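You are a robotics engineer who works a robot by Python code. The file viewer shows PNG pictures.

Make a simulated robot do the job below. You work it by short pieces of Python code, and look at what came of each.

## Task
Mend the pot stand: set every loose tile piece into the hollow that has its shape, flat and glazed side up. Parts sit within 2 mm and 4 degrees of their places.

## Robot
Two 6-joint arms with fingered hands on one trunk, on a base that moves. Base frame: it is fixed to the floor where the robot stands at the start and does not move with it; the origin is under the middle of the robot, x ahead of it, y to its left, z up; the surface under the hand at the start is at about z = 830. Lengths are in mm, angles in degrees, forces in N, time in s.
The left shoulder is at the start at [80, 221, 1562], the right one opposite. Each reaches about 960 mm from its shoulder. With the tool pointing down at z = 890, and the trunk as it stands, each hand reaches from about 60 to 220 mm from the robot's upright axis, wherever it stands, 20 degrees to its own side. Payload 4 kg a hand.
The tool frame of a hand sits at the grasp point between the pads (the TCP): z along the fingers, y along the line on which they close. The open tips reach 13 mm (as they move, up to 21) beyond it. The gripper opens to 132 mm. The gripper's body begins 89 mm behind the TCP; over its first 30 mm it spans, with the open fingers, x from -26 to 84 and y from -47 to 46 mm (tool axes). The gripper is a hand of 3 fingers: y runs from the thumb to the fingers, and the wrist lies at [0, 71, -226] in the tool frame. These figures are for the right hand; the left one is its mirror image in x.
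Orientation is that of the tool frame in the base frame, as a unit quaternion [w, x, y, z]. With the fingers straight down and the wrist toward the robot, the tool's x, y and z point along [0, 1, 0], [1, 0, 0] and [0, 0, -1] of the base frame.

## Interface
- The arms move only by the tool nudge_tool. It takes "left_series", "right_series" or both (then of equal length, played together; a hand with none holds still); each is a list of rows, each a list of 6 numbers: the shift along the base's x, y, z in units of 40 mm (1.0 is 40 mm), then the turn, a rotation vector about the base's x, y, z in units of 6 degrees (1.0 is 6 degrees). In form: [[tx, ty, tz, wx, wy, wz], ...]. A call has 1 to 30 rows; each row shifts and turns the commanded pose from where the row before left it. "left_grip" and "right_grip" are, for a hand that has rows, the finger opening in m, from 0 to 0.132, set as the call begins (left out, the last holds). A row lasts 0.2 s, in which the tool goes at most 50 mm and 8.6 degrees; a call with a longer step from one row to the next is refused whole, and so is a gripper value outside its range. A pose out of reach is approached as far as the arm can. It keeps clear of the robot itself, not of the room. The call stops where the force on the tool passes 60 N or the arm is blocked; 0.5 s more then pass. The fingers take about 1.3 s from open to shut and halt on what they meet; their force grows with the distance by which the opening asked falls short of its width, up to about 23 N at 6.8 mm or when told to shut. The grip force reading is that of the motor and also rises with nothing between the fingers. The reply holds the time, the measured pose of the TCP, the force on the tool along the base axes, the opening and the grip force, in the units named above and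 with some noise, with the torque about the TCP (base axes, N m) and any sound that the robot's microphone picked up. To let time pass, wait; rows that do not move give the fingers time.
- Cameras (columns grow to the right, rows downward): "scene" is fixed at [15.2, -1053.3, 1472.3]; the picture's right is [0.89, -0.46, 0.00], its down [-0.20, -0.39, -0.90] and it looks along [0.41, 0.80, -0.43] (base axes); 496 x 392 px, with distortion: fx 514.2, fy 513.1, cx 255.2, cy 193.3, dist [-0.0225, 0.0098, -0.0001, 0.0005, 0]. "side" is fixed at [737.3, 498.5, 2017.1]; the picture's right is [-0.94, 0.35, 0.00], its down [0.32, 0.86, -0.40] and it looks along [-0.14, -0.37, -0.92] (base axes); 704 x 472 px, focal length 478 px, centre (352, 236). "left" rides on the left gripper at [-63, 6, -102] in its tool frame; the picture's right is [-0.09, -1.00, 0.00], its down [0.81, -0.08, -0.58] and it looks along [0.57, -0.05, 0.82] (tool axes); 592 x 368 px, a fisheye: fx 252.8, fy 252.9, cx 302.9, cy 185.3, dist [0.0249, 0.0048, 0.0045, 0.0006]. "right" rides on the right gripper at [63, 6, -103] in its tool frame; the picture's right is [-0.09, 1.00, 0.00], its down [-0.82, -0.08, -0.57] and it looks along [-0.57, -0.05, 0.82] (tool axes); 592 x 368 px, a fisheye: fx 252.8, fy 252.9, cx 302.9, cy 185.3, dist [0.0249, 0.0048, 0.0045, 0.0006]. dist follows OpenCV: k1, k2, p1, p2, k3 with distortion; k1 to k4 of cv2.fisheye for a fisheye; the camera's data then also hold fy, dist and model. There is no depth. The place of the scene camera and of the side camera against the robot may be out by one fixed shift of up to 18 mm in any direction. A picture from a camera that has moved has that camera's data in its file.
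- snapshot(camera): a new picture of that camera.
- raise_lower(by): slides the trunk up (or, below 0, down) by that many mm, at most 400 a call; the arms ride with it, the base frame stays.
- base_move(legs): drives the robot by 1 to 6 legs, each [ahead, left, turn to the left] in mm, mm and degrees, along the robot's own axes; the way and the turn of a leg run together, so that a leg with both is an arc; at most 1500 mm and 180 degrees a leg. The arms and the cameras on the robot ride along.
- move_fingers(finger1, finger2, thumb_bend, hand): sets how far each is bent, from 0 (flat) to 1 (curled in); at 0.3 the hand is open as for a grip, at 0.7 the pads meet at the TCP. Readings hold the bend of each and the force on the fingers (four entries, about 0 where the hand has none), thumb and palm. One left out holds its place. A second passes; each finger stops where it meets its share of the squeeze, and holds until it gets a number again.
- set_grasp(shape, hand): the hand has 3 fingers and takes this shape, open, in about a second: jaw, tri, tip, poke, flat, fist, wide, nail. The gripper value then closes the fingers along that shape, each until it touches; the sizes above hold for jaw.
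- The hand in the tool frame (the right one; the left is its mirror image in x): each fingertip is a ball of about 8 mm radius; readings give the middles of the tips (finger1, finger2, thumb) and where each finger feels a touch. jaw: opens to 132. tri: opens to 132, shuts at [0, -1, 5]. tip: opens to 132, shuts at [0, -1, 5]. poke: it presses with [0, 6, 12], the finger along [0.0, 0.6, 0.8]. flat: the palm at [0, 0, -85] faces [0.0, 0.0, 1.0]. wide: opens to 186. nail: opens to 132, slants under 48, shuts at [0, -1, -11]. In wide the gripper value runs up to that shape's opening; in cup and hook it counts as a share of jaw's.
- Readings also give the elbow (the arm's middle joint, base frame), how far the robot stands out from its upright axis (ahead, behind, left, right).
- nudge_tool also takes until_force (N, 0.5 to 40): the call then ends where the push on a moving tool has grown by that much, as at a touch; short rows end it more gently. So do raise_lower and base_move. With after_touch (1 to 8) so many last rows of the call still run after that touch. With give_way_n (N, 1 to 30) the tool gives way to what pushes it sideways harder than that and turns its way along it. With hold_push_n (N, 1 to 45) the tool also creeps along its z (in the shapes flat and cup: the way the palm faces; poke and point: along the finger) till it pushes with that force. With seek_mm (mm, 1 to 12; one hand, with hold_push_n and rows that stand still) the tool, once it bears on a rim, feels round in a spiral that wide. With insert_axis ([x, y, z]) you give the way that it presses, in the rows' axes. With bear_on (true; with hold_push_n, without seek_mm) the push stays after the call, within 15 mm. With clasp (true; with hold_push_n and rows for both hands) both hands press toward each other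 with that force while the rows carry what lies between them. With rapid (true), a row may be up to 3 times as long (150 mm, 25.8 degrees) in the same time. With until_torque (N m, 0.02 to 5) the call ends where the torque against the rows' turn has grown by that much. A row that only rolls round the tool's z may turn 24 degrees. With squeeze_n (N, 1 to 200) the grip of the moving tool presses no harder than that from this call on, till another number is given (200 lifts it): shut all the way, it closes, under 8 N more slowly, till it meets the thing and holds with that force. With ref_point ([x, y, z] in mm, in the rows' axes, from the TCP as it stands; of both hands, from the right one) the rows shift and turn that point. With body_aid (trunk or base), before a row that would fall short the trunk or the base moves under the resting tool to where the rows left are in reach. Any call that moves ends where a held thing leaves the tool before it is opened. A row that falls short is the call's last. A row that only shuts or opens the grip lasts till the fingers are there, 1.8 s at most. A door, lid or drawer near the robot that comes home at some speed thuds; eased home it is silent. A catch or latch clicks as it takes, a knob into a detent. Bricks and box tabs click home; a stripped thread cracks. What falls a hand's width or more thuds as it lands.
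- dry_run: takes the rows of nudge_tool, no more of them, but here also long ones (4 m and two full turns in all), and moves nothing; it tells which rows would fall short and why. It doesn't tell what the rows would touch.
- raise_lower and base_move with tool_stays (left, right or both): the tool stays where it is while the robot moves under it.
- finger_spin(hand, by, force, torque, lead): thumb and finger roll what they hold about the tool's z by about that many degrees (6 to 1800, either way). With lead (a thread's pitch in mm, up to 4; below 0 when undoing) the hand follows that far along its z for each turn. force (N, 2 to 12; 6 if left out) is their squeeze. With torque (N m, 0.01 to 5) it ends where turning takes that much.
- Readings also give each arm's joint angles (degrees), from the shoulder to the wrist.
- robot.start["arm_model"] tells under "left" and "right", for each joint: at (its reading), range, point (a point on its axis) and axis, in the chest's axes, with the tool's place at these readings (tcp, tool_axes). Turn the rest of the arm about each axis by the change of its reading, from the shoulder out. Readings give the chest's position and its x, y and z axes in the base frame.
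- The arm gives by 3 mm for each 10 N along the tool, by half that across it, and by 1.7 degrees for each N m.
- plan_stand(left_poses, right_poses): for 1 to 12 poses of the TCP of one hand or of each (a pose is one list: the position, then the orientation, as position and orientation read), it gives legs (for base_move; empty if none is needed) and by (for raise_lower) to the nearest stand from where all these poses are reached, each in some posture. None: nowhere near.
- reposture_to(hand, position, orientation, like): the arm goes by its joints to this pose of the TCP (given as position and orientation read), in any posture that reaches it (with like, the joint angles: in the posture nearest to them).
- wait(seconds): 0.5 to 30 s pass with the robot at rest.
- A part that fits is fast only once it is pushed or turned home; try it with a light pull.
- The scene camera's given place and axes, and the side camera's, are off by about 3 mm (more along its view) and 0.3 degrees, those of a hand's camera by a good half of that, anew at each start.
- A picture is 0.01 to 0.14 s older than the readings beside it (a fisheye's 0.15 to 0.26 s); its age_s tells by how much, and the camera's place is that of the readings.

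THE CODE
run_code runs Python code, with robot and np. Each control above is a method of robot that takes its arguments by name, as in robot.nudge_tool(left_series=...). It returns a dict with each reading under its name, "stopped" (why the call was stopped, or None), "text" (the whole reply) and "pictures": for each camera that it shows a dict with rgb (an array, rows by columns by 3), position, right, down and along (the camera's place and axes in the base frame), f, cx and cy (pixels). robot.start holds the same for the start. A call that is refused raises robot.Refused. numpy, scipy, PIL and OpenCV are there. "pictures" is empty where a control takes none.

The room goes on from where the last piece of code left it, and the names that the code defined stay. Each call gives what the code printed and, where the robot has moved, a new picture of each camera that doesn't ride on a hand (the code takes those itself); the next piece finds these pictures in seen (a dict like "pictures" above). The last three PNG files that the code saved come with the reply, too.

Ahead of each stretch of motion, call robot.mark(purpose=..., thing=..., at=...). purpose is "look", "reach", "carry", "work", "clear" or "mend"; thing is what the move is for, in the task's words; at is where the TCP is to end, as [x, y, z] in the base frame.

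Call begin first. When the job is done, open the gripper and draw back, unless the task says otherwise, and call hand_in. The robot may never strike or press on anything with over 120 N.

Request:
begin()

```text
The code runs in /workdir/runs/start0.
t: 0.0
left_position: [308.4, 719.8, 1028.7]
left_orientation: [0.001, 0.707, 0.707, -0.001]
left_force: [0.1, -0.2, 0.3]
left_wrist_torque: [-0.02, -0.02, -0.02]
left_gripper_width: 131.6
left_finger_force: 0.0
left_shape: jaw
left_bend: [0.3, 0.3, 0.3]
left_finger forces: [0.0, 0.0, 0.1, 0.0, 0.0, 0.0]
left_fingertips: [[-12.0, 74.0, 5.2], [12.1, 73.8, 5.9], [0.2, -74.9, 3.6]]
left_joint angles: [59.2, 32.7, 0.0, 61.8, -36.7, -112.8, -68.3]
left_elbow: [199.5, 422.3, 1268.5]
right_position: [634.2, -247.5, 986.5]
right_orientation: [0.0, 0.707, 0.707, 0.0]
right_force: [1.1, 0.3, 0.7]
right_wrist_torque: [-0.01, 0.0, 0.02]
right_gripper_width: 132.0
right_finger_force: 0.1
right_shape: jaw
right_bend: [0.3, 0.3, 0.3]
right_finger forces: [0.0, 0.0, 0.1, 0.1, 0.0, 0.0]
right_fingertips: [[12.0, 74.2, 5.3], [-12.6, 73.4, 4.8], [-0.1, -75.5, 3.9]]
right_joint angles: [2.6, 46.9, 0.0, 29.0, -1.8, -115.8, -2.8]
right_elbow: [382.1, -232.0, 1335.1]
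trunk travel left (down, up): [-815.0, 25.0]
robot x, y, heading: [-0.9, -1.5, 0.0]
stands out: [761.0, 290.0, 771.0, 294.0]
chest position: [5.4, 2.5, 1561.9]
chest axes: [[1.0, 0.0, -0.0029], [0.0, 1.0, -0.0013], [0.0029, 0.0013, 1.0]]
at 0 s; pictures: scene, side
```

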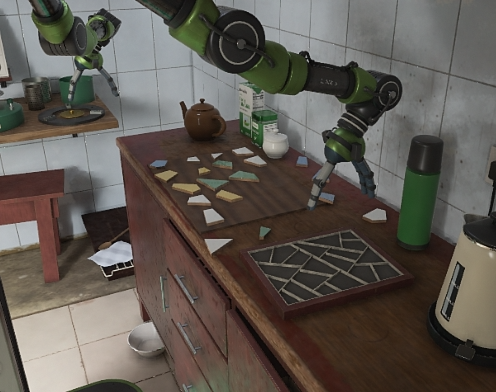

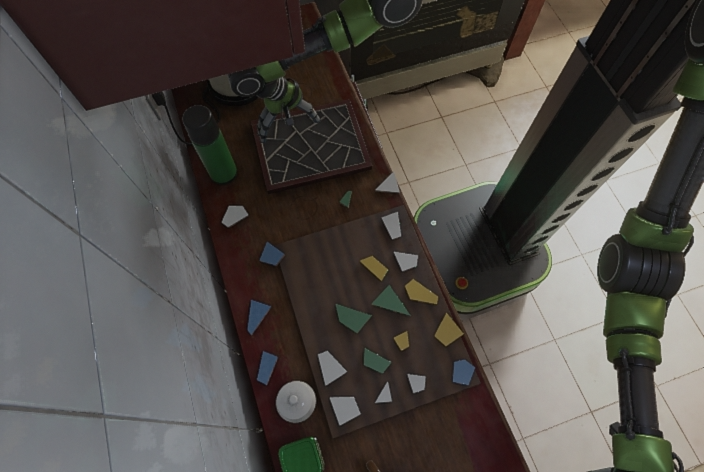

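```python
import numpy as np, cv2, json
from PIL import Image
print(robot.start.keys())
print(robot.start['text'] if 'text' in robot.start else '')
for k,v in robot.start['pictures'].items():
    print(k,{a:(b if a!='rgb' else b.shape) for a,b in v.items()})
print(robot.start['arm_model'])
r=robot.snapshot(camera='right')
print(r['text'])
print({a:(b if a!='rgb' else b.shape) for a,b in r['pictures']['right'].items()})
def save(name,rgb,s=1,box=None):
    im=Image.fromarray(rgb)
    if box: im=im.crop(box)
    if s!=1: im=im.resize((int(im.width*s),int(im.height*s)),Image.BICUBIC)
    im.save(name)
save('r0.png',r['pictures']['right']['rgb'],2)
save('side0.png',robot.start['pictures']['side']['rgb'],3.5,(200,80,520,450))
save('scene0.png',robot.start['pictures']['scene']['rgb'],4,(130,130,450,330))
```

```text
dict_keys(['stopped', 'text', 't', 'left_position', 'left_orientation', 'left_force', 'left_wrist_torque', 'left_gripper_width', 'left_finger_force', 'left_shape', 'left_bend', 'left_finger forces', 'left_fingertips', 'left_joint angles', 'left_elbow', 'right_position', 'right_orientation', 'right_force', 'right_wrist_torque', 'right_gripper_width', 'right_finger_force', 'right_shape', 'right_bend', 'right_finger forces', 'right_fingertips', 'right_joint angles', 'right_elbow', 'trunk travel left (down, up)', 'robot x, y, heading', 'stands out', 'chest position', 'chest axes', 'pictures', 'arm_model'])
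t: 0.0
left_position: [308.4, 719.8, 1028.7]
left_orientation: [0.001, 0.707, 0.707, -0.001]
left_force: [0.1, -0.2, 0.3]
left_wrist_torque: [-0.02, -0.02, -0.02]
left_gripper_width: 131.6
left_finger_force: 0.0
left_shape: jaw
left_bend: [0.3, 0.3, 0.3]
left_finger forces: [0.0, 0.0, 0.1, 0.0, 0.0, 0.0]
left_fingertips: [[-12.0, 74.0, 5.2], [12.1, 73.8, 5.9], [0.2, -74.9, 3.6]]
left_joint angles: [59.2, 32.7, 0.0, 61.8, -36.7, -112.8, -68.3]
left_elbow: [199.5, 422.3, 1268.5]
right_position: [634.2, -247.5, 986.5]
right_orientation: [0.0, 0.707, 0.707, 0.0]
right_force: [1.1, 0.3, 0.7]
right_wrist_torque: [-0.01, 0.0, 0.02]
right_gripper_width: 132.0
right_finger_force: 0.1
right_shape: jaw
right_bend: [0.3, 0.3, 0.3]
right_finger forces: [0.0, 0.0, 0.1, 0.1, 0.0, 0.0]
right_fingertips: [[12.0, 74.2, 5.3], [-12.6, 73.4, 4.8], [-0.1, -75.5, 3.9]]
right_joint angles: [2.6, 46.9, 0.0, 29.0, -1.8, -115.8, -2.8]
right_elbow: [382.1, -232.0, 1335.1]
trunk travel left (down, up): [-815.0, 25.0]
robot x, y, heading: [-0.9, -1.5, 0.0]
stands out: [761.0, 290.0, 771.0, 294.0]
chest position: [5.4, 2.5, 1561.9]
chest axes: [[1.0, 0.0, -0.0029], [0.0, 1.0, -0.0013], [0.0029, 0.0013, 1.0]]
scene {'position': array([   15.2, -1053.3,  1472.3]), 'right': array([ 0.8897, -0.4565,  0.    ]), 'down': array([-0.1976, -0.3852, -0.9014]), 'along': array([ 0.4115,  0.802 , -0.433 ]), 'f': 514.2, 'cx': 255.2, 'cy': 193.3, 'fy': 513.1, 'dist': array([-0.0225,  0.0098, -0.0001,  0.0005,  0.    ]), 'model': 'radial', 'age_s': 0.033, 'rgb': (392, 496, 3)}
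right {'position': array([ 640.1, -184.5, 1088.4]), 'right': array([ 0.9958, -0.0915, -0.0027]), 'down': array([-0.0734, -0.8155,  0.5742]), 'along': array([-0.0546, -0.5716, -0.8187]), 'f': 252.8, 'cx': 302.9, 'cy': 185.3, 'fy': 252.9, 'dist': array([0.0249, 0.0048, 0.0045, 0.0006]), 'model': 'fisheye', 'age_s': 0.226, 'rgb': (368, 592, 3)}
left {'position': array([ 314.7,  657.2, 1129.4]), 'right': array([-0.9956, -0.0943,  0.0013]), 'down': array([-0.0764,  0.8145,  0.5751]), 'along': array([-0.0552,  0.5725, -0.8181]), 'f': 252.8, 'cx': 302.9, 'cy': 185.3, 'fy': 252.9, 'dist': array([0.0249, 0.0048, 0.0045, 0.0006]), 'model': 'fisheye', 'age_s': 0.208, 'rgb': (368, 592, 3)}
side {'position': array([ 737.3,  498.5, 2017.1]), 'right': array([-0.9375,  0.3479,  0.    ]), 'down': array([ 0.3195,  0.8611, -0.3956]), 'along': array([-0.1376, -0.3708, -0.9184]), 'f': 478.2, 'cx': 352.0, 'cy': 236.0, 'age_s': 0.03, 'rgb': (472, 704, 3)}
{'left': {'at': [59.21, 32.7, 0.0, 61.81, -36.69, -112.81, -68.27], 'range': [[-107.0, 107.0], [-66.0, 124.0], [0.0, 0.0], [2.0, 147.0], [-164.0, 164.0], [-115.0, 115.0], [-172.0, 172.0]], 'point': [[75.2, 218.7, 104.2], [75.5, 218.9, 0.6], [106.9, 271.2, -93.9], [196.4, 420.7, -293.8], [253.8, 517.1, -322.7], [372.5, 716.2, -303.8], [327.7, 716.3, -357.7]], 'axis': [[-0.0029, -0.0013, 1.0], [0.8591, -0.5119, 0.0018], [0.0, 0.0, 0.0], [0.8591, -0.5119, 0.0018], [-0.51, -0.8563, -0.0813], [0.7147, -0.3693, -0.5941], [0.6389, -0.0009, 0.7693]], 'slides': [False, False, False, False, False, False, False], 'tcp': [302.9, 716.5, -529.8], 'tool_axes': [[-0.0003, 1.0, 0.0015], [1.0, 0.0003, 0.005], [0.005, 0.0015, -1.0]]}, 'right': {'at': [2.59, 46.88, 0.0, 29.01, -1.83, -115.77, -2.79], 'range': [[-107.0, 107.0], [-66.0, 124.0], [0.0, 0.0], [2.0, 147.0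], [-164.0, 164.0], [-115.0, 115.0], [-172.0, 172.0]], 'point': [[75.2, -222.9, 103.7], [75.5, -222.8, 0.1], [157.7, -226.4, -76.6], [375.5, -236.0, -227.7], [472.5, -240.3, -290.9], [698.0, -250.4, -346.9], [653.2, -250.3, -400.7]], 'axis': [[0.0029, 0.0013, -1.0], [-0.0451, -0.999, -0.0014], [0.0, 0.0, 0.0], [-0.0451, -0.999, -0.0014], [0.9696, -0.0434, -0.2409], [-0.0374, -0.9989, 0.0296], [-0.6394, 0.0011, -0.7689]], 'slides': [False, False, False, False, False, False, False], 'tcp': [628.3, -250.1, -572.8], 'tool_axes': [[0.0, 1.0, 0.0015], [1.0, 0.0, 0.0044], [0.0044, 0.0015, -1.0]]}}
taken
{'position': array([ 640.1, -184.5, 1088.4]), 'right': array([ 0.9958, -0.0915, -0.0027]), 'down': array([-0.0734, -0.8155,  0.5742]), 'along': array([-0.0546, -0.5716, -0.8187]), 'f': 252.8, 'cx': 302.9, 'cy': 185.3, 'fy': 252.9, 'dist': array([0.0249, 0.0048, 0.0045, 0.0006]), 'model': 'fisheye', 'age_s': 0.226, 'rgb': (368, 592, 3)}
at 0 s; pictures: r0.png, side0.png, scene0.png
```

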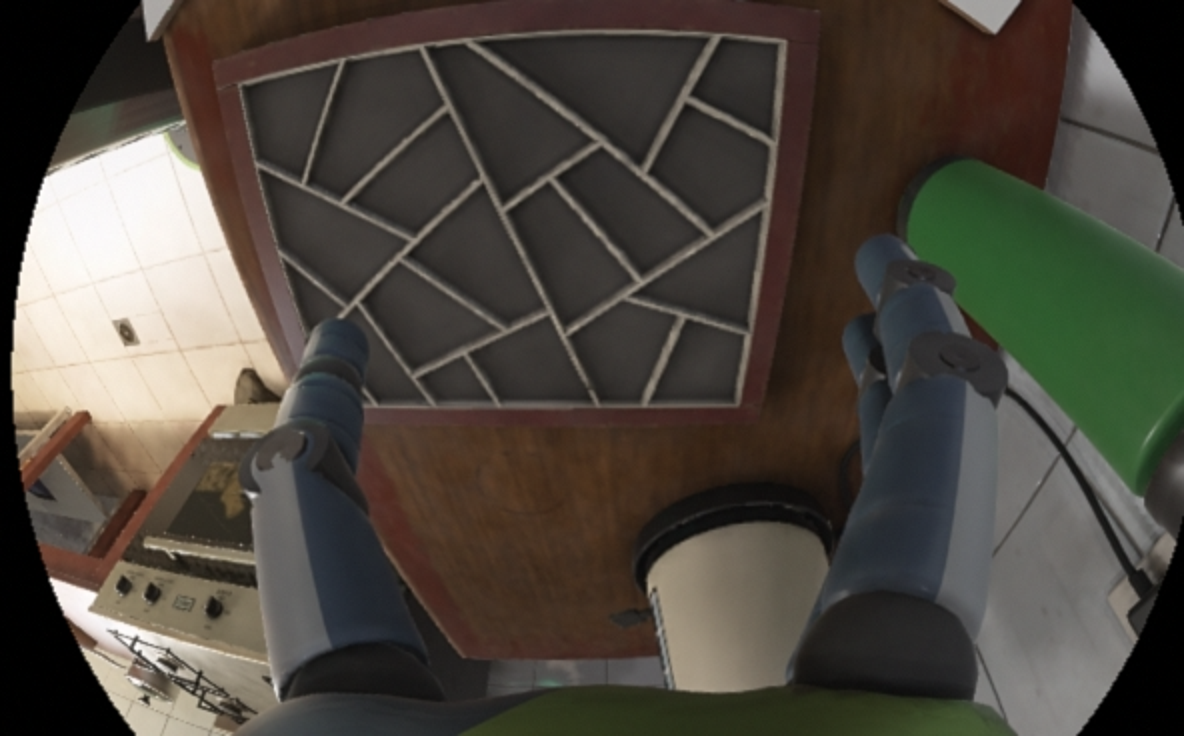

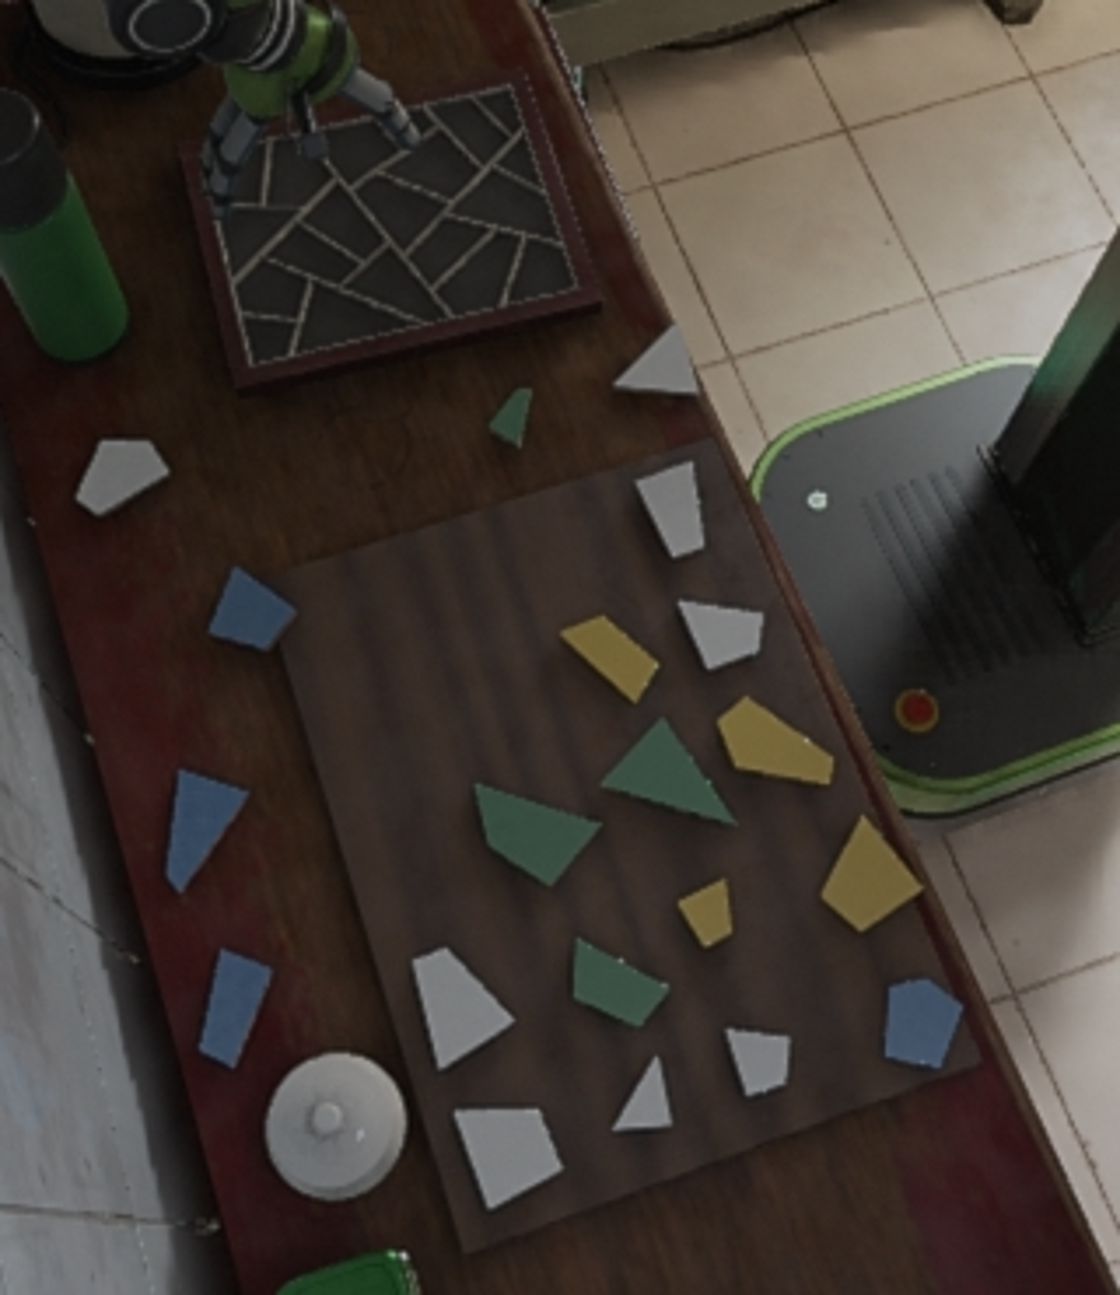

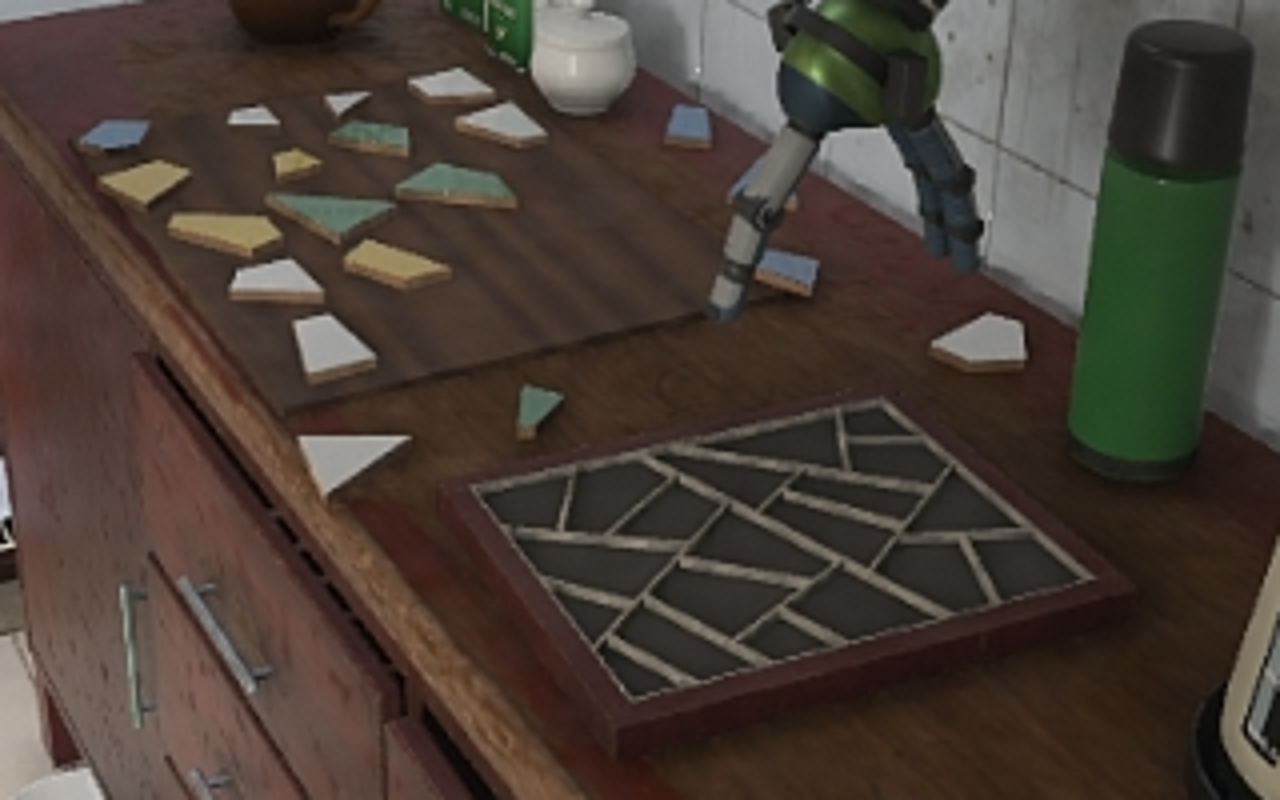

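```python
import time, os, pickle
print(os.cpu_count(), os.getcwd())
lib = r'''
import numpy as np, cv2
from PIL import Image
from scipy.spatial.transform import Rotation as Rot
def save(name,rgb,s=1,box=None):
    im=Image.fromarray(np.clip(rgb,0,255).astype(np.uint8))
    if box: im=im.crop(box)
    if s!=1: im=im.resize((int(im.width*s),int(im.height*s)),Image.BICUBIC)
    im.save(name)
def camR(c):
    R=np.array([c['right'],c['down'],c['along']],float)
    U,S,Vt=np.linalg.svd(R); return U@Vt
def proj(c,P):
    P=np.asarray(P,float); sh=P.shape[:-1]
    Q=(P.reshape(-1,3)-c['position'])@camR(c).T
    f=c['f']; fy=c.get('fy',f); m=c.get('model')
    if m=='fisheye':
        r=np.hypot(Q[:,0],Q[:,1]); th=np.arctan2(r,Q[:,2]); k=c['dist']; t2=th*th
        td=th*(1+t2*(k[0]+t2*(k[1]+t2*(k[2]+t2*k[3]))))
        s=td/np.maximum(r,1e-9); x=Q[:,0]*s; y=Q[:,1]*s
    else:
        x=Q[:,0]/Q[:,2]; y=Q[:,1]/Q[:,2]
        if m=='radial':
            k1,k2,p1,p2,k3=c['dist']; r2=x*x+y*y; d=1+r2*(k1+r2*(k2+r2*k3))
            x,y=x*d+2*p1*x*y+p2*(r2+2*x*x), y*d+p1*(r2+2*y*y)+2*p2*x*y
    return np.stack([f*x+c['cx'],fy*y+c['cy']],-1).reshape(sh+(2,))
def ray(c,uv):
    uv=np.asarray(uv,float); sh=uv.shape[:-1]; uv=uv.reshape(-1,2)
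    f=c['f']; fy=c.get('fy',f); m=c.get('model')
    x=(uv[:,0]-c['cx'])/f; y=(uv[:,1]-c['cy'])/fy
    if m=='fisheye':
        td=np.hypot(x,y); th=td.copy(); k=c['dist']
        for i in range(20):
            t2=th*th; th=td/(1+t2*(k[0]+t2*(k[1]+t2*(k[2]+t2*k[3]))))
        s=np.sin(th)/np.maximum(td,1e-9); d=np.stack([x*s,y*s,np.cos(th)],-1)
    else:
        if m=='radial':
            x0,y0=x.copy(),y.copy(); k1,k2,p1,p2,k3=c['dist']
            for i in range(10):
                r2=x*x+y*y; dd=1+r2*(k1+r2*(k2+r2*k3))
                x,y=(x0-2*p1*x*y-p2*(r2+2*x*x))/dd,(y0-p1*(r2+2*y*y)-2*p2*x*y)/dd
        d=np.stack([x,y,np.ones_like(x)],-1); d/=np.linalg.norm(d,axis=1,keepdims=True)
    return (d@camR(c)).reshape(sh+(3,))
def onz(c,uv,z):
    d=ray(c,uv); t=(z-c['position'][2])/d[...,2]
    return c['position']+d*t[...,None]
def tri(cs,uvs):
    A=np.zeros((3,3)); b=np.zeros(3)
    for c,uv in zip(cs,uvs):
        d=ray(c,uv); M=np.eye(3)-np.outer(d,d); A+=M; b+=M@c['position']
    return np.linalg.solve(A,b)
def ortho(c,x0,x1,y0,y1,z,s=3,img=None):
    # picture: right = +x, up = +y
    xs=x0+(np.arange(int((x1-x0)*s))+.5)/s; ys=y1-(np.arange(int((y1-y0)*s))+.5)/s
    X,Y=np.meshgrid(xs,ys); uv=proj(c,np.stack([X,Y,np.full_like(X,z)],-1)).astype(np.float32)
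    im=(c['rgb'] if img is None else img).astype(np.float32)
    return cv2.remap(im,uv[...,0],uv[...,1],cv2.INTER_CUBIC)
def q2R(q): return Rot.from_quat([q[1],q[2],q[3],q[0]]).as_matrix()
def R2q(R):
    q=Rot.from_matrix(R).as_quat(); return [q[3],q[0],q[1],q[2]]
'''
open('lib.py','w').write(lib); exec(lib)
def avg(cam,n=8):
    ps=[robot.snapshot(camera=cam)['pictures'][cam] for i in range(n)]
    c=dict(ps[-1]); c['rgb']=np.mean([p['rgb'].astype(np.float32) for p in ps],0)
    for k in ['position','right','down','along']: c[k]=np.mean([p[k] for p in ps],0)
    print(cam,'pos sd',np.std([p['position'] for p in ps],0),'noise',np.std([p['rgb'].astype(np.float32) for p in ps],0).mean())
    return c
t=time.time()
S0=avg('side',12); C0=avg('scene',12); R0=avg('right',12); L0=avg('left',2)
print(time.time()-t)
pickle.dump((S0,C0,R0,L0),open('start.pk','wb'))
save('o_side.png',ortho(S0,330,950,-450,480,838,1.4)*1.6)
save('o_right.png',ortho(R0,420,800,-420,-100,848,3)*1.3)
save('o_scene.png',ortho(C0,330,950,-450,480,838,1.4)*1.3)
```

```text
2 /workdir/runs/start0
side pos sd [1.13686838e-13 0.00000000e+00 2.27373675e-13] noise 0.71622545
scene pos sd [1.77635684e-15 2.27373675e-13 4.54747351e-13] noise 0.7170784
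right pos sd [1.13686838e-13 0.00000000e+00 2.27373675e-13] noise 2.3609793
left pos sd [0. 0. 0.] noise 0.50747514
25.2185275554657
at 0 s; pictures: o_side.png, o_right.png, o_scene.png
```

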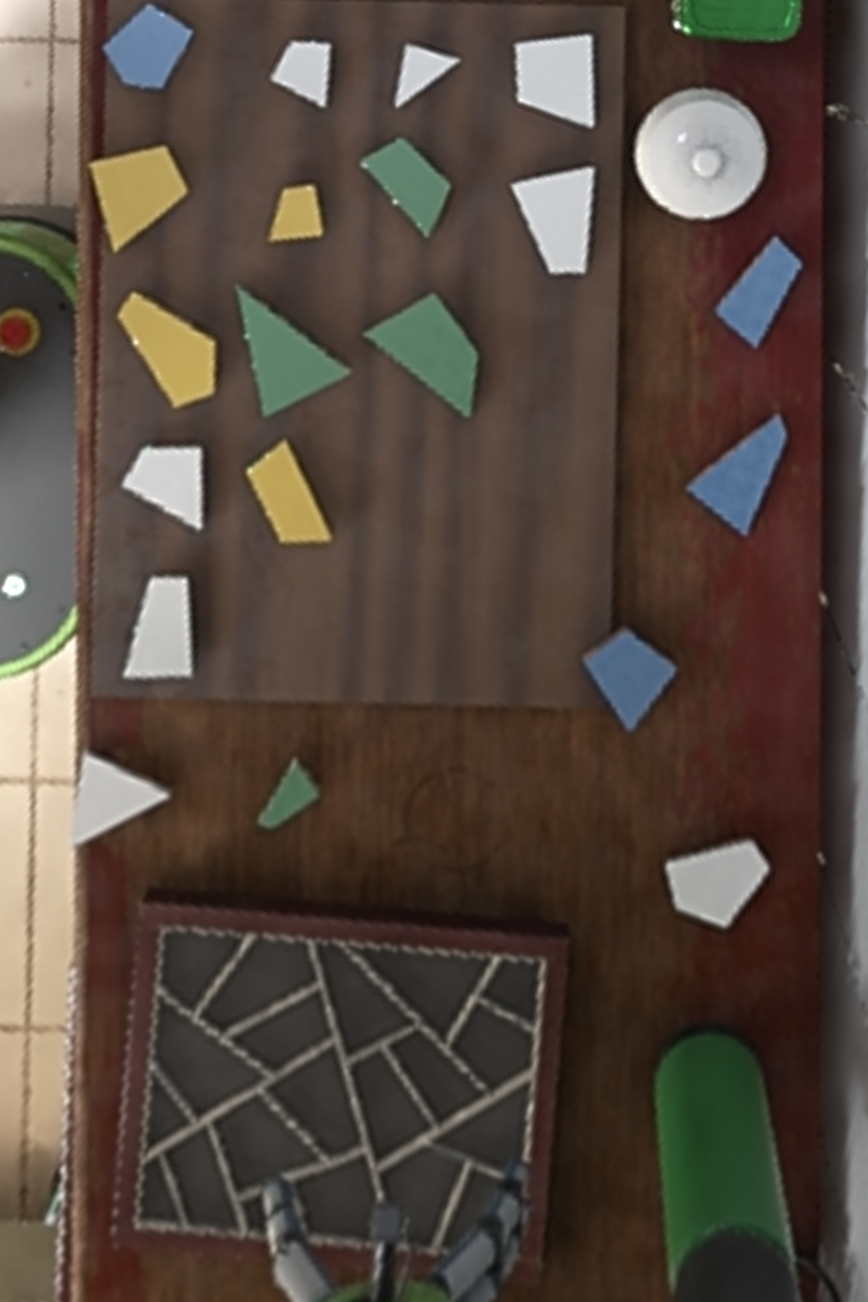

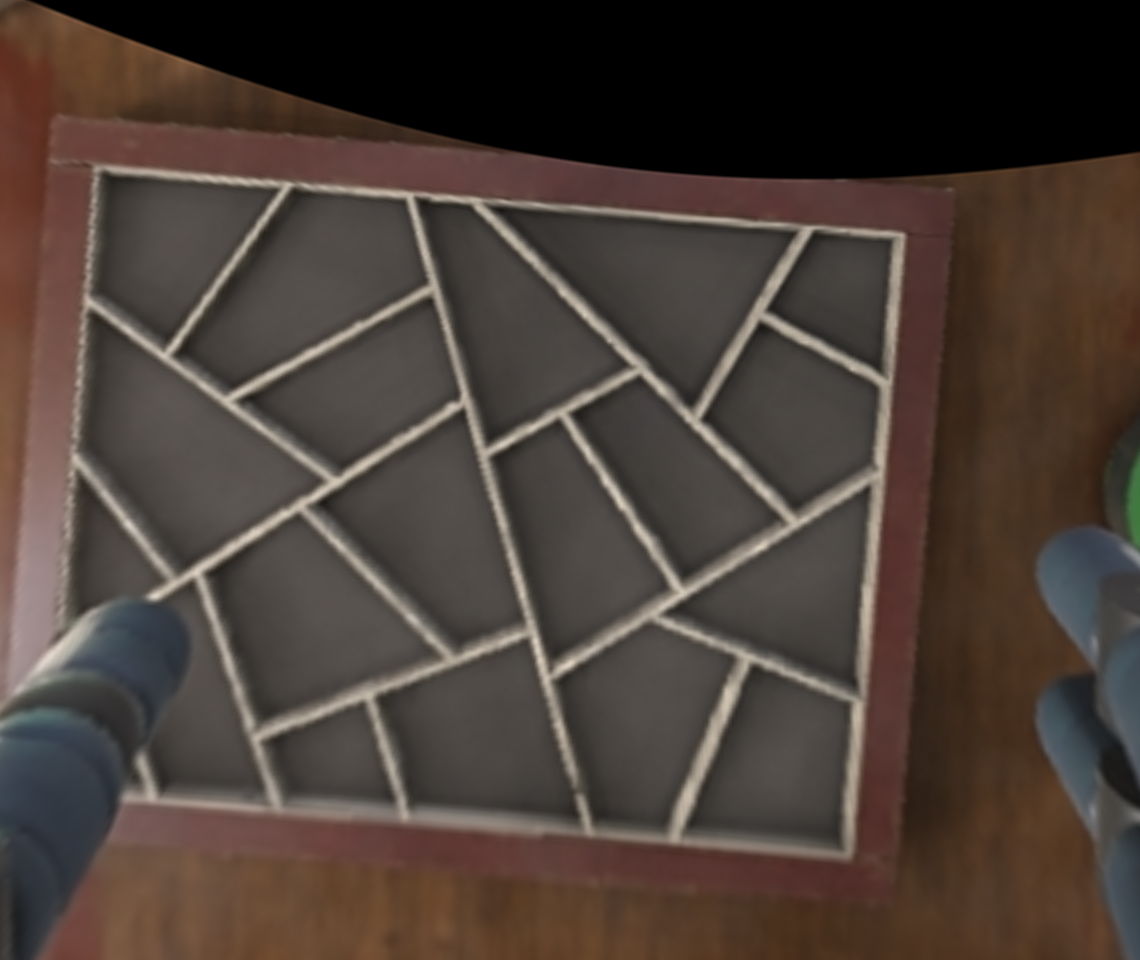

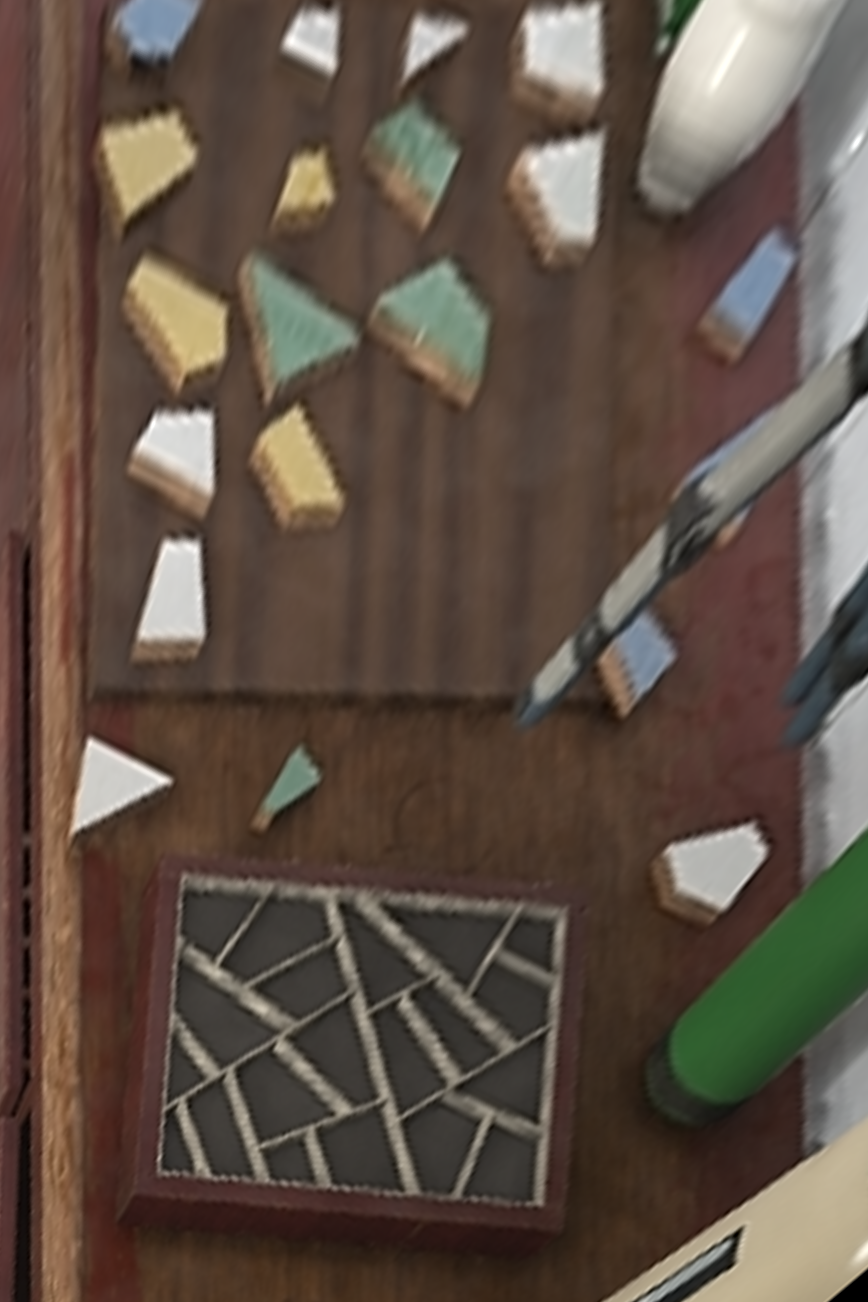

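```python
save('a.png',R0['rgb']*1.2,4,(190,0,430,220))
save('b.png',C0['rgb']*1.3,6,(230,215,425,325))
save('c.png',C0['rgb']*1.3,8,(145,140,290,260))
```

```text
at 0 s; pictures: a.png, b.png, c.png
```

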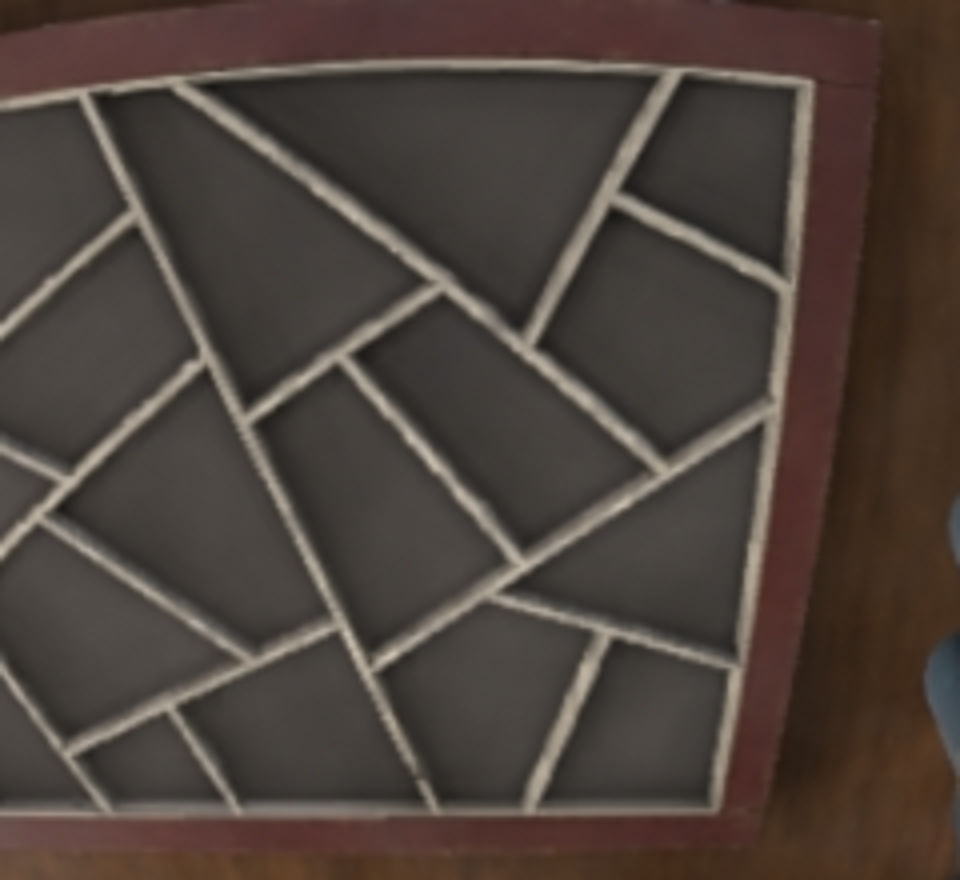

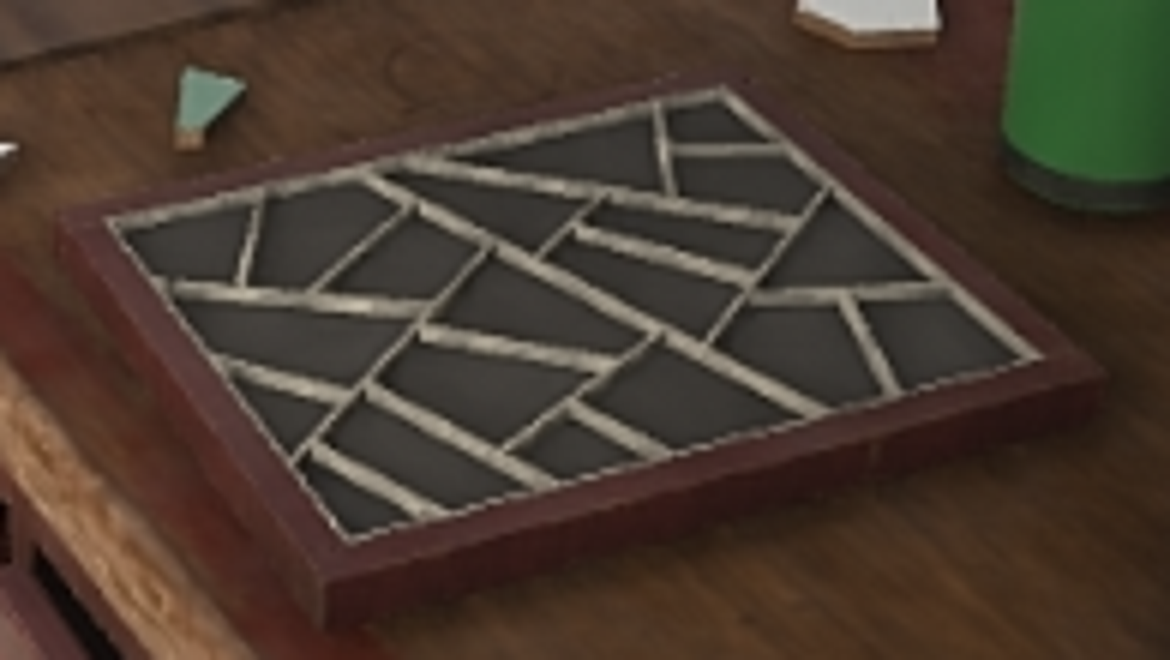

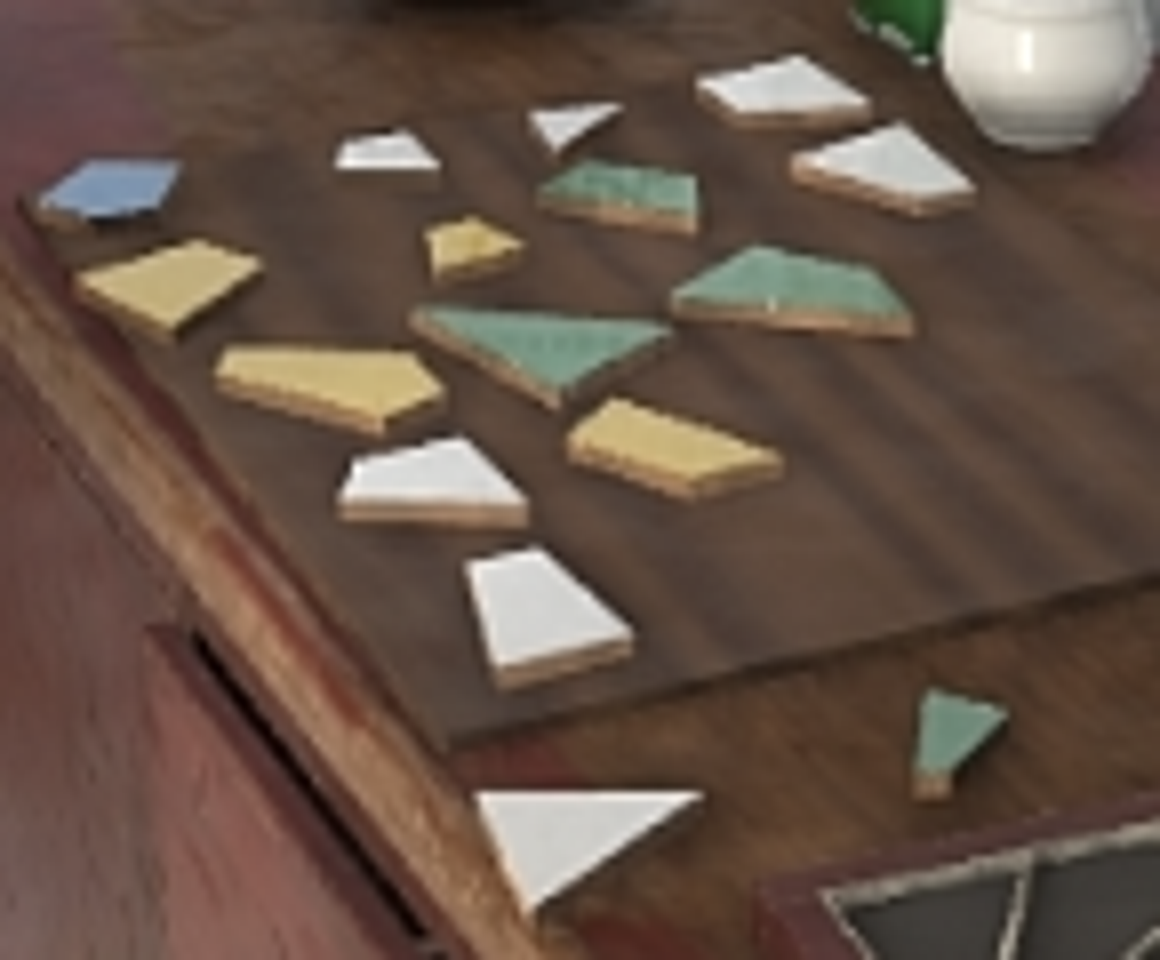

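```python
# rough corners of the mosaic field (outer edge of bright border)
def o2w(p,x0,y1,s): return np.array([x0+p[0]/s,y1-p[1]/s])
cr=[(95,167),(905,233),(853,858)]
cs=[(161,926),(547,958),(None),(136,1229)]
cc=[(181,873),(566,907),(544,1205),(159,1172)]
def back(c,p,x0,y1,s,z): 
    w=o2w(p,x0,y1,s); return proj(c,[w[0],w[1],z])
for i in range(4):
    uC=back(C0,cc[i],330,480,1.4,838)
    out=[]
    if cs[i]: uS=back(S0,cs[i],330,480,1.4,838); out.append(('SC',tri([S0,C0],[uS,uC]).round(1)))
    if i<3:
        uR=back(R0,cr[i],420,-100,3,848); out.append(('RC',tri([R0,C0],[uR,uC]).round(1), onz(R0,uR,848).round(1)))
    print(i,out)
# tile polygons from side camera, initial by hand (ortho px)
T0={'bl5':[(152,3),(193,35),(163,89),(126,86),(104,48)],
'wS':[(293,41),(331,42),(327,108),(271,79)],
'wT':[(405,43),(460,61),(395,108)],
'wA':[(515,44),(593,34),(594,128),(517,94)],
'yA':[(90,164),(165,145),(187,191),(113,251)],
'yS':[(283,186),(316,184),(323,238),(269,241)],
'gA':[(361,163),(402,138),(451,186),(428,238)],
'wB':[(511,185),(594,167),(584,273),(551,273)],
'bA':[(779,236),(802,267),(756,349),(715,313)],
'y5':[(134,292),(216,342),(214,392),(176,408),(118,317)],
'gT':[(236,284),(351,372),(264,417)],
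'gB':[(363,336),(434,292),(478,355),(471,418)],
'wC':[(143,447),(202,447),(203,531),(121,485)],
'yB':[(246,474),(286,438),(332,542),(281,542)],
'bB':[(780,413),(787,436),(746,536),(686,488)],
'wD':[(152,576),(188,576),(193,677),(123,678)],
'bC':[(627,627),(678,668),(630,732),(583,661)],
'wE':[(86,751),(172,795),(73,847)],
'gS':[(296,758),(319,795),(270,829),(257,824)],
'w5':[(665,863),(753,839),(770,871),(724,929),(671,907)]}
from scipy.ndimage import map_coordinates
def fit_edges(c,poly,z,half=5,it=3,chan=None,skip=0.15):
    poly=np.array(poly,float); img=c['rgb']
    for _ in range(it):
        n=len(poly); lines=[]
        cen=poly.mean(0)
        col=np.array([map_coordinates(img[...,k],proj(c,[[cen[0],cen[1],z]])[:,::-1].T,order=1)[0] for k in range(3)])
        for i in range(n):
            a,b=poly[i],poly[(i+1)%n]; L=np.linalg.norm(b-a); d=(b-a)/L; nn=np.array([d[1],-d[0]])
            if nn@(a-cen)<0: nn=-nn
            m=min(0.35*L,max(4,skip*L))
            ts=np.linspace(m,L-m,max(4,int(L))); ss=np.arange(-half,half+.01,0.25)
            P=a+ts[:,None,None]*d+ss[None,:,None]*nn
            uv=proj(c,np.concatenate([P,np.full(P.shape[:2]+(1,),z)],-1))
            v=np.stack([map_coordinates(img[...,k],[uv[...,1],uv[...,0]],order=3) for k in range(3)],-1)
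            g=(v/255.)**2.2 @ (col/255.)**2.2
            g=g**(1/2.2)
            hi=np.median(g[:,:4]); lo=np.median(g[:,-4:]); 
            w=np.clip((g-lo)/(hi-lo),0,1); off=w.sum(1)*0.25-half-0.125
            if L>18: p=np.polyfit(ts,off,1)
            else: p=[0,off.mean()]
            a2=a+nn*p[1]; b2=b+nn*(p[1]+p[0]*L); lines.append((a2,b2))
        poly=np.array([isect(*lines[i-1],*lines[i]) for i in range(n)])
    return poly
def isect(a,b,c,d):
    t=np.linalg.solve(np.array([b-a,c-d]).T,c-a); return a+t[0]*(b-a)
def area(p): return 0.5*np.sum(p[:,0]*np.roll(p[:,1],-1)-p[:,1]*np.roll(p[:,0],-1))
def ccw(p): 
    p=np.array(p,float); return p if area(p)>0 else p[::-1].copy()
def centroid(p):
    x,y=p[:,0],p[:,1]; cr=x*np.roll(y,-1)-y*np.roll(x,-1); A=cr.sum()/2
    return np.array([((x+np.roll(x,-1))*cr).sum(),((y+np.roll(y,-1))*cr).sum()])/(6*A)
TS={}
for k,v in T0.items():
    p=ccw([o2w(q,330,480,1.4) for q in v]); TS[k]=fit_edges(S0,p,838)
    print(k,centroid(TS[k]).round(1),round(area(TS[k])),np.linalg.norm(np.roll(TS[k],-1,0)-TS[k],axis=1).round(1))
```

```text
0 [('SC', array([ 448.1, -170.3,  856.2])), ('RC', array([ 452.3, -156.3,  847.7]), array([ 451.7, -155.7,  848. ]))]
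1 [('SC', array([ 718.4, -192.1,  855.1])), ('RC', array([ 723.9, -178.3,  845.6]), array([ 721.7, -177.7,  848. ]))]
2 [('RC', array([ 706.9, -389.5,  845.9]), array([ 704.3, -386. ,  848. ]))]
3 [('SC', array([ 431.1, -380.9,  859.1]))]
bl5 [435.8 445.7] 2345 [30.7 25.7 47.2 38.3 45.3]
wS [548.2 429.8] 1336 [44.2 45.9 28.7 30.7]
wT [630.  428.9] 976 [59.4 40.3 48.8]
wA [728.5 424.8] 2968 [57.9 67.4 55.  41.8]
yA [427.3 343.3] 3121 [69.4 37.6 55.3 66.5]
yS [542.5 326.4] 1116 [39.3 36.9 22.1 38.7]
gA [622.7 349.6] 2200 [40.9 49.  35.2 74.2]
wB [729.6 325.1] 3061 [25.2 76.  61.4 70.4]
bA [872.8 271.2] 2326 [40.7 69.3 27.5 69.3]
y5 [452.2 229.8] 3172 [77.9 30.1 37.4 68.2 20.9]
gT [532.7 224.1] 3320 [ 70.6 104.3  97.4]
gB [638.3 230.1] 3488 [46.1 53.3 59.3 97.4]
wC [451.7 136.1] 2269 [66.9 60.3 41.1 30.8]
yB [535.4 124.5] 2372 [37.1 80.  36.3 56.9]
bB [859.9 140. ] 2814 [56.1 77.5 17.5 85.7]
wD [446.2  28.6] 2725 [49.4 70.  27.4 74.7]
bC [779.7  -2.5] 2541 [62.7 57.7 46.4 38.3]
wE [407.2 -90.3] 2493 [84.6 72.8 72.3]
gS [536.6 -89.6] 1008 [11.7 43.8 32.  53.6]
w5 [ 842.2 -149.5] 2983 [37.8 53.4 25.7 64.  33.9]
at 0 s; pictures: none, as the robot has not moved
```

```python
RB0={'T':[(95,170),(903,236)],'R':[(899,235),(848,856)],'B':[(848,852),(130,796)],'L':[(98,170),(63,615)],
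'a':[(412,197),(589,830)],'b':[(478,203),(793,520)],'c':[(553,678),(877,472)],'d':[(808,230),(698,418)],'e':[(762,317),(886,383)],
'f':[(640,371),(488,453)],'g':[(564,413),(682,593)],'h':[(655,618),(860,699)],'i':[(745,657),(675,838)],'j':[(465,403),(152,598)],
'k':[(90,299),(338,481)],'l':[(289,187),(170,353)],'m':[(432,289),(232,399)],'n':[(76,455),(176,583)],'o':[(304,507),(455,657)],
'p':[(200,572),(278,803)],'q':[(528,631),(258,738)],'r':[(370,697),(405,815)],'s':[(141,755),(155,797)]}
RB={k:np.array([o2w(p,420,-100,3) for p in v]) for k,v in RB0.items()}
CELLS={1:'TLkl',2:'Tlkma',3:'Tafb',4:'Tbd',5:'TdeR',6:'edbcR',7:'fgcb',8:'facg',9:'chR',10:'hiBR',11:'caBih',12:'qrBa',13:'qpBr',14:'jsBp',15:'jLBs',16:'nLj',17:'kLnj',18:'mkja',19:'joqa',20:'jpqo'}
def samp(c,P,z,order=1,img=None):
    uv=proj(c,np.concatenate([P,np.full(P.shape[:-1]+(1,),z)],-1)); img=c['rgb'] if img is None else img
    return np.stack([map_coordinates(img[...,k],[uv[...,1],uv[...,0]],order=order,mode='nearest') for k in range(3)],-1)
import matplotlib; matplotlib.use('Agg'); import matplotlib.pyplot as plt
fig,ax=plt.subplots(4,6,figsize=(18,11)); ax=ax.ravel()
for i,(k,(a,b)) in enumerate(RB.items()):
    L=np.linalg.norm(b-a); d=(b-a)/L; n=np.array([d[1],-d[0]])
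    if n@(a-R0['position'][:2])<0: n=-n
    dist=n@(a-R0['position'][:2])
    ss=np.arange(-7,7,0.1)
    for t0,t1 in [(0.15,0.4),(0.4,0.6),(0.6,0.85)]:
        ts=np.linspace(t0*L,t1*L,20)
        v=samp(R0,a+ts[:,None,None]*d+ss[None,:,None]*n,848,3).mean(-1)
        ax[i].plot(ss,np.median(v,0))
    ax[i].set_title('%s slope %.2f'%(k,dist/240)); ax[i].grid()
plt.tight_layout(); plt.savefig('a.png',dpi=80); plt.close()
```

```text
Traceback (most recent call last):
  File "code5", line 12, in <module>
    import matplotlib; matplotlib.use('Agg'); import matplotlib.pyplot as plt
    ^^^^^^^^^^^^^^^^^
ModuleNotFoundError: No module named 'matplotlib'
at 0 s; pictures: none, as the robot has not moved
```

```python
def plots(items,name,cols=6,W=220,H=200,xr=(-7,7),yr=(0,200)):
    rows=(len(items)+cols-1)//cols; im=np.full((rows*H,cols*W,3),255,np.uint8)
    cl=[(255,0,0),(0,150,0),(0,0,255),(200,120,0),(150,0,150)]
    for i,(title,curves) in enumerate(items):
        ox,oy=(i%cols)*W,(i//cols)*H
        fx=lambda x:ox+(np.asarray(x)-xr[0])/(xr[1]-xr[0])*W; fy=lambda y:oy+H-(np.asarray(y)-yr[0])/(yr[1]-yr[0])*H
        for g in range(int(np.ceil(xr[0])),int(xr[1])+1): cv2.line(im,(int(fx(g)),oy),(int(fx(g)),oy+H),(170,170,170) if g==0 else (230,230,230),1)
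        cv2.rectangle(im,(ox,oy),(ox+W,oy+H),(0,0,0),1)
        for j,(x,y) in enumerate(curves): cv2.polylines(im,[np.stack([fx(x),fy(y)],-1).astype(np.int32)],False,cl[j%5],1,cv2.LINE_AA)
        cv2.putText(im,title,(ox+4,oy+14),0,0.45,(0,0,0),1,cv2.LINE_AA)
    save(name,im)
items=[]
for i,(k,(a,b)) in enumerate(RB.items()):
    L=np.linalg.norm(b-a); d=(b-a)/L; n=np.array([d[1],-d[0]])
    if n@(a-R0['position'][:2])<0: n=-n
    dist=n@(a-R0['position'][:2])
    ss=np.arange(-7,7,0.1); cu=[]
    for t0,t1 in [(0.15,0.4),(0.4,0.6),(0.6,0.85)]:
        ts=np.linspace(t0*L,t1*L,20)
        v=samp(R0,a+ts[:,None,None]*d+ss[None,:,None]*n,848,3).mean(-1)
        cu.append((ss,np.median(v,0)))
    items.append(('%s slope %.2f'%(k,dist/240),cu))
plots(items,'a.png')
def cellpoly(RBx,s):
    return ccw([isect(*RBx[s[i-1]],*RBx[s[i]]) for i in range(len(s))])
def inset(p,d):
    n=len(p); d=np.broadcast_to(d,(n,)); ls=[]
    for i in range(n):
        a,b=p[i],p[(i+1)%n]; t=(b-a)/np.linalg.norm(b-a); nn=np.array([-t[1],t[0]]); ls.append((a+nn*d[i],b+nn*d[i]))
    return np.array([isect(*ls[i-1],*ls[i]) for i in range(n)])
def rigid(A,B,w=None):
    ca,cb=A.mean(0),B.mean(0); H=(A-ca).T@(B-cb); th=np.arctan2(H[0,1]-H[1,0],H[0,0]+H[1,1])
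    R=R2(th); return th,cb-R@ca,np.sqrt((((A-ca)@R.T+cb-B)**2).sum(1).mean())
def R2(th): return np.array([[np.cos(th),-np.sin(th)],[np.sin(th),np.cos(th)]])
HP={h:cellpoly(RB,s) for h,s in CELLS.items()}
for h,p in HP.items():
    res=[]
    for ins in [1,1.5,2,2.5,3]:
      q=inset(p,ins)
      for k,t in TS.items():
        if len(t)!=len(q): continue
        for sh in range(len(t)):
            th,tr,e=rigid(np.roll(t,sh,0),q); res.append((round(e,2),k,sh,round(np.degrees(th)),ins))
    res.sort(); b=res[0]; sec=[r for r in res if r[1:3]!=b[1:3]][0]
    print(h,round(area(p)),b,sec)
```

```text
1 2516 (np.float64(0.48), 'wC', 3, 85, 1) (np.float64(3.98), 'bC', 3, 116, 1)
2 3575 (np.float64(0.91), 'y5', 3, 86, 1.5) (np.float64(7.9), 'w5', 0, -170, 3)
3 3189 (np.float64(0.75), 'bB', 2, 67, 1.5) (np.float64(5.85), 'wB', 0, -161, 2)
4 3753 (np.float64(0.27), 'gT', 2, 33, 1.5) (np.float64(9.5), 'wE', 0, 154, 3)
5 1555 (np.float64(0.42), 'wS', 2, -1, 1.5) (np.float64(4.7), 'yS', 2, -20, 3)
6 2675 (np.float64(0.73), 'bl5', 3, 92, 1.5) (np.float64(8.18), 'w5', 4, 111, 1)
7 2673 (np.float64(0.28), 'bA', 2, 73, 1.5) (np.float64(5.15), 'wD', 2, 42, 1)
8 3105 (np.float64(0.32), 'wD', 2, 30, 1.5) (np.float64(4.58), 'wB', 0, -163, 1)
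9 2766 (np.float64(1.0), 'wE', 0, -176, 1) (np.float64(8.6), 'wE', 2, 63, 1.5)
10 2837 (np.float64(1.38), 'bC', 1, -57, 1.5) (np.float64(4.78), 'wC', 1, -88, 2)
11 3188 (np.float64(1.14), 'w5', 0, -126, 1) (np.float64(7.31), 'bl5', 4, -146, 3)
12 3281 (np.float64(0.73), 'wA', 2, 15, 1.5) (np.float64(4.46), 'bC', 2, 57, 3)
13 1336 (np.float64(0.27), 'yS', 3, 101, 1.5) (np.float64(5.09), 'wS', 2, 27, 1)
14 2721 (np.float64(0.49), 'yB', 2, -7, 1.5) (np.float64(4.37), 'gA', 0, 154, 3)
15 1242 (np.float64(0.66), 'gS', 0, -130, 1.5) (np.float64(8.06), 'yS', 2, 7, 2.5)
16 1233 (np.float64(0.47), 'wT', 1, -131, 1.5) (np.float64(10.95), 'wT', 2, -8, 2.5)
17 4042 (np.float64(0.81), 'gB', 1, -178, 2) (np.float64(9.78), 'yB', 3, 27, 3)
18 2605 (np.float64(0.44), 'gA', 1, -103, 2) (np.float64(4.72), 'yB', 3, 97, 1)
19 3401 (np.float64(0.28), 'wB', 2, 21, 1.5) (np.float64(4.77), 'wD', 0, -146, 3)
20 3584 (np.float64(0.54), 'yA', 3, 96, 2) (np.float64(7.0), 'wA', 1, -58, 3)
at 0 s; pictures: a.png
```

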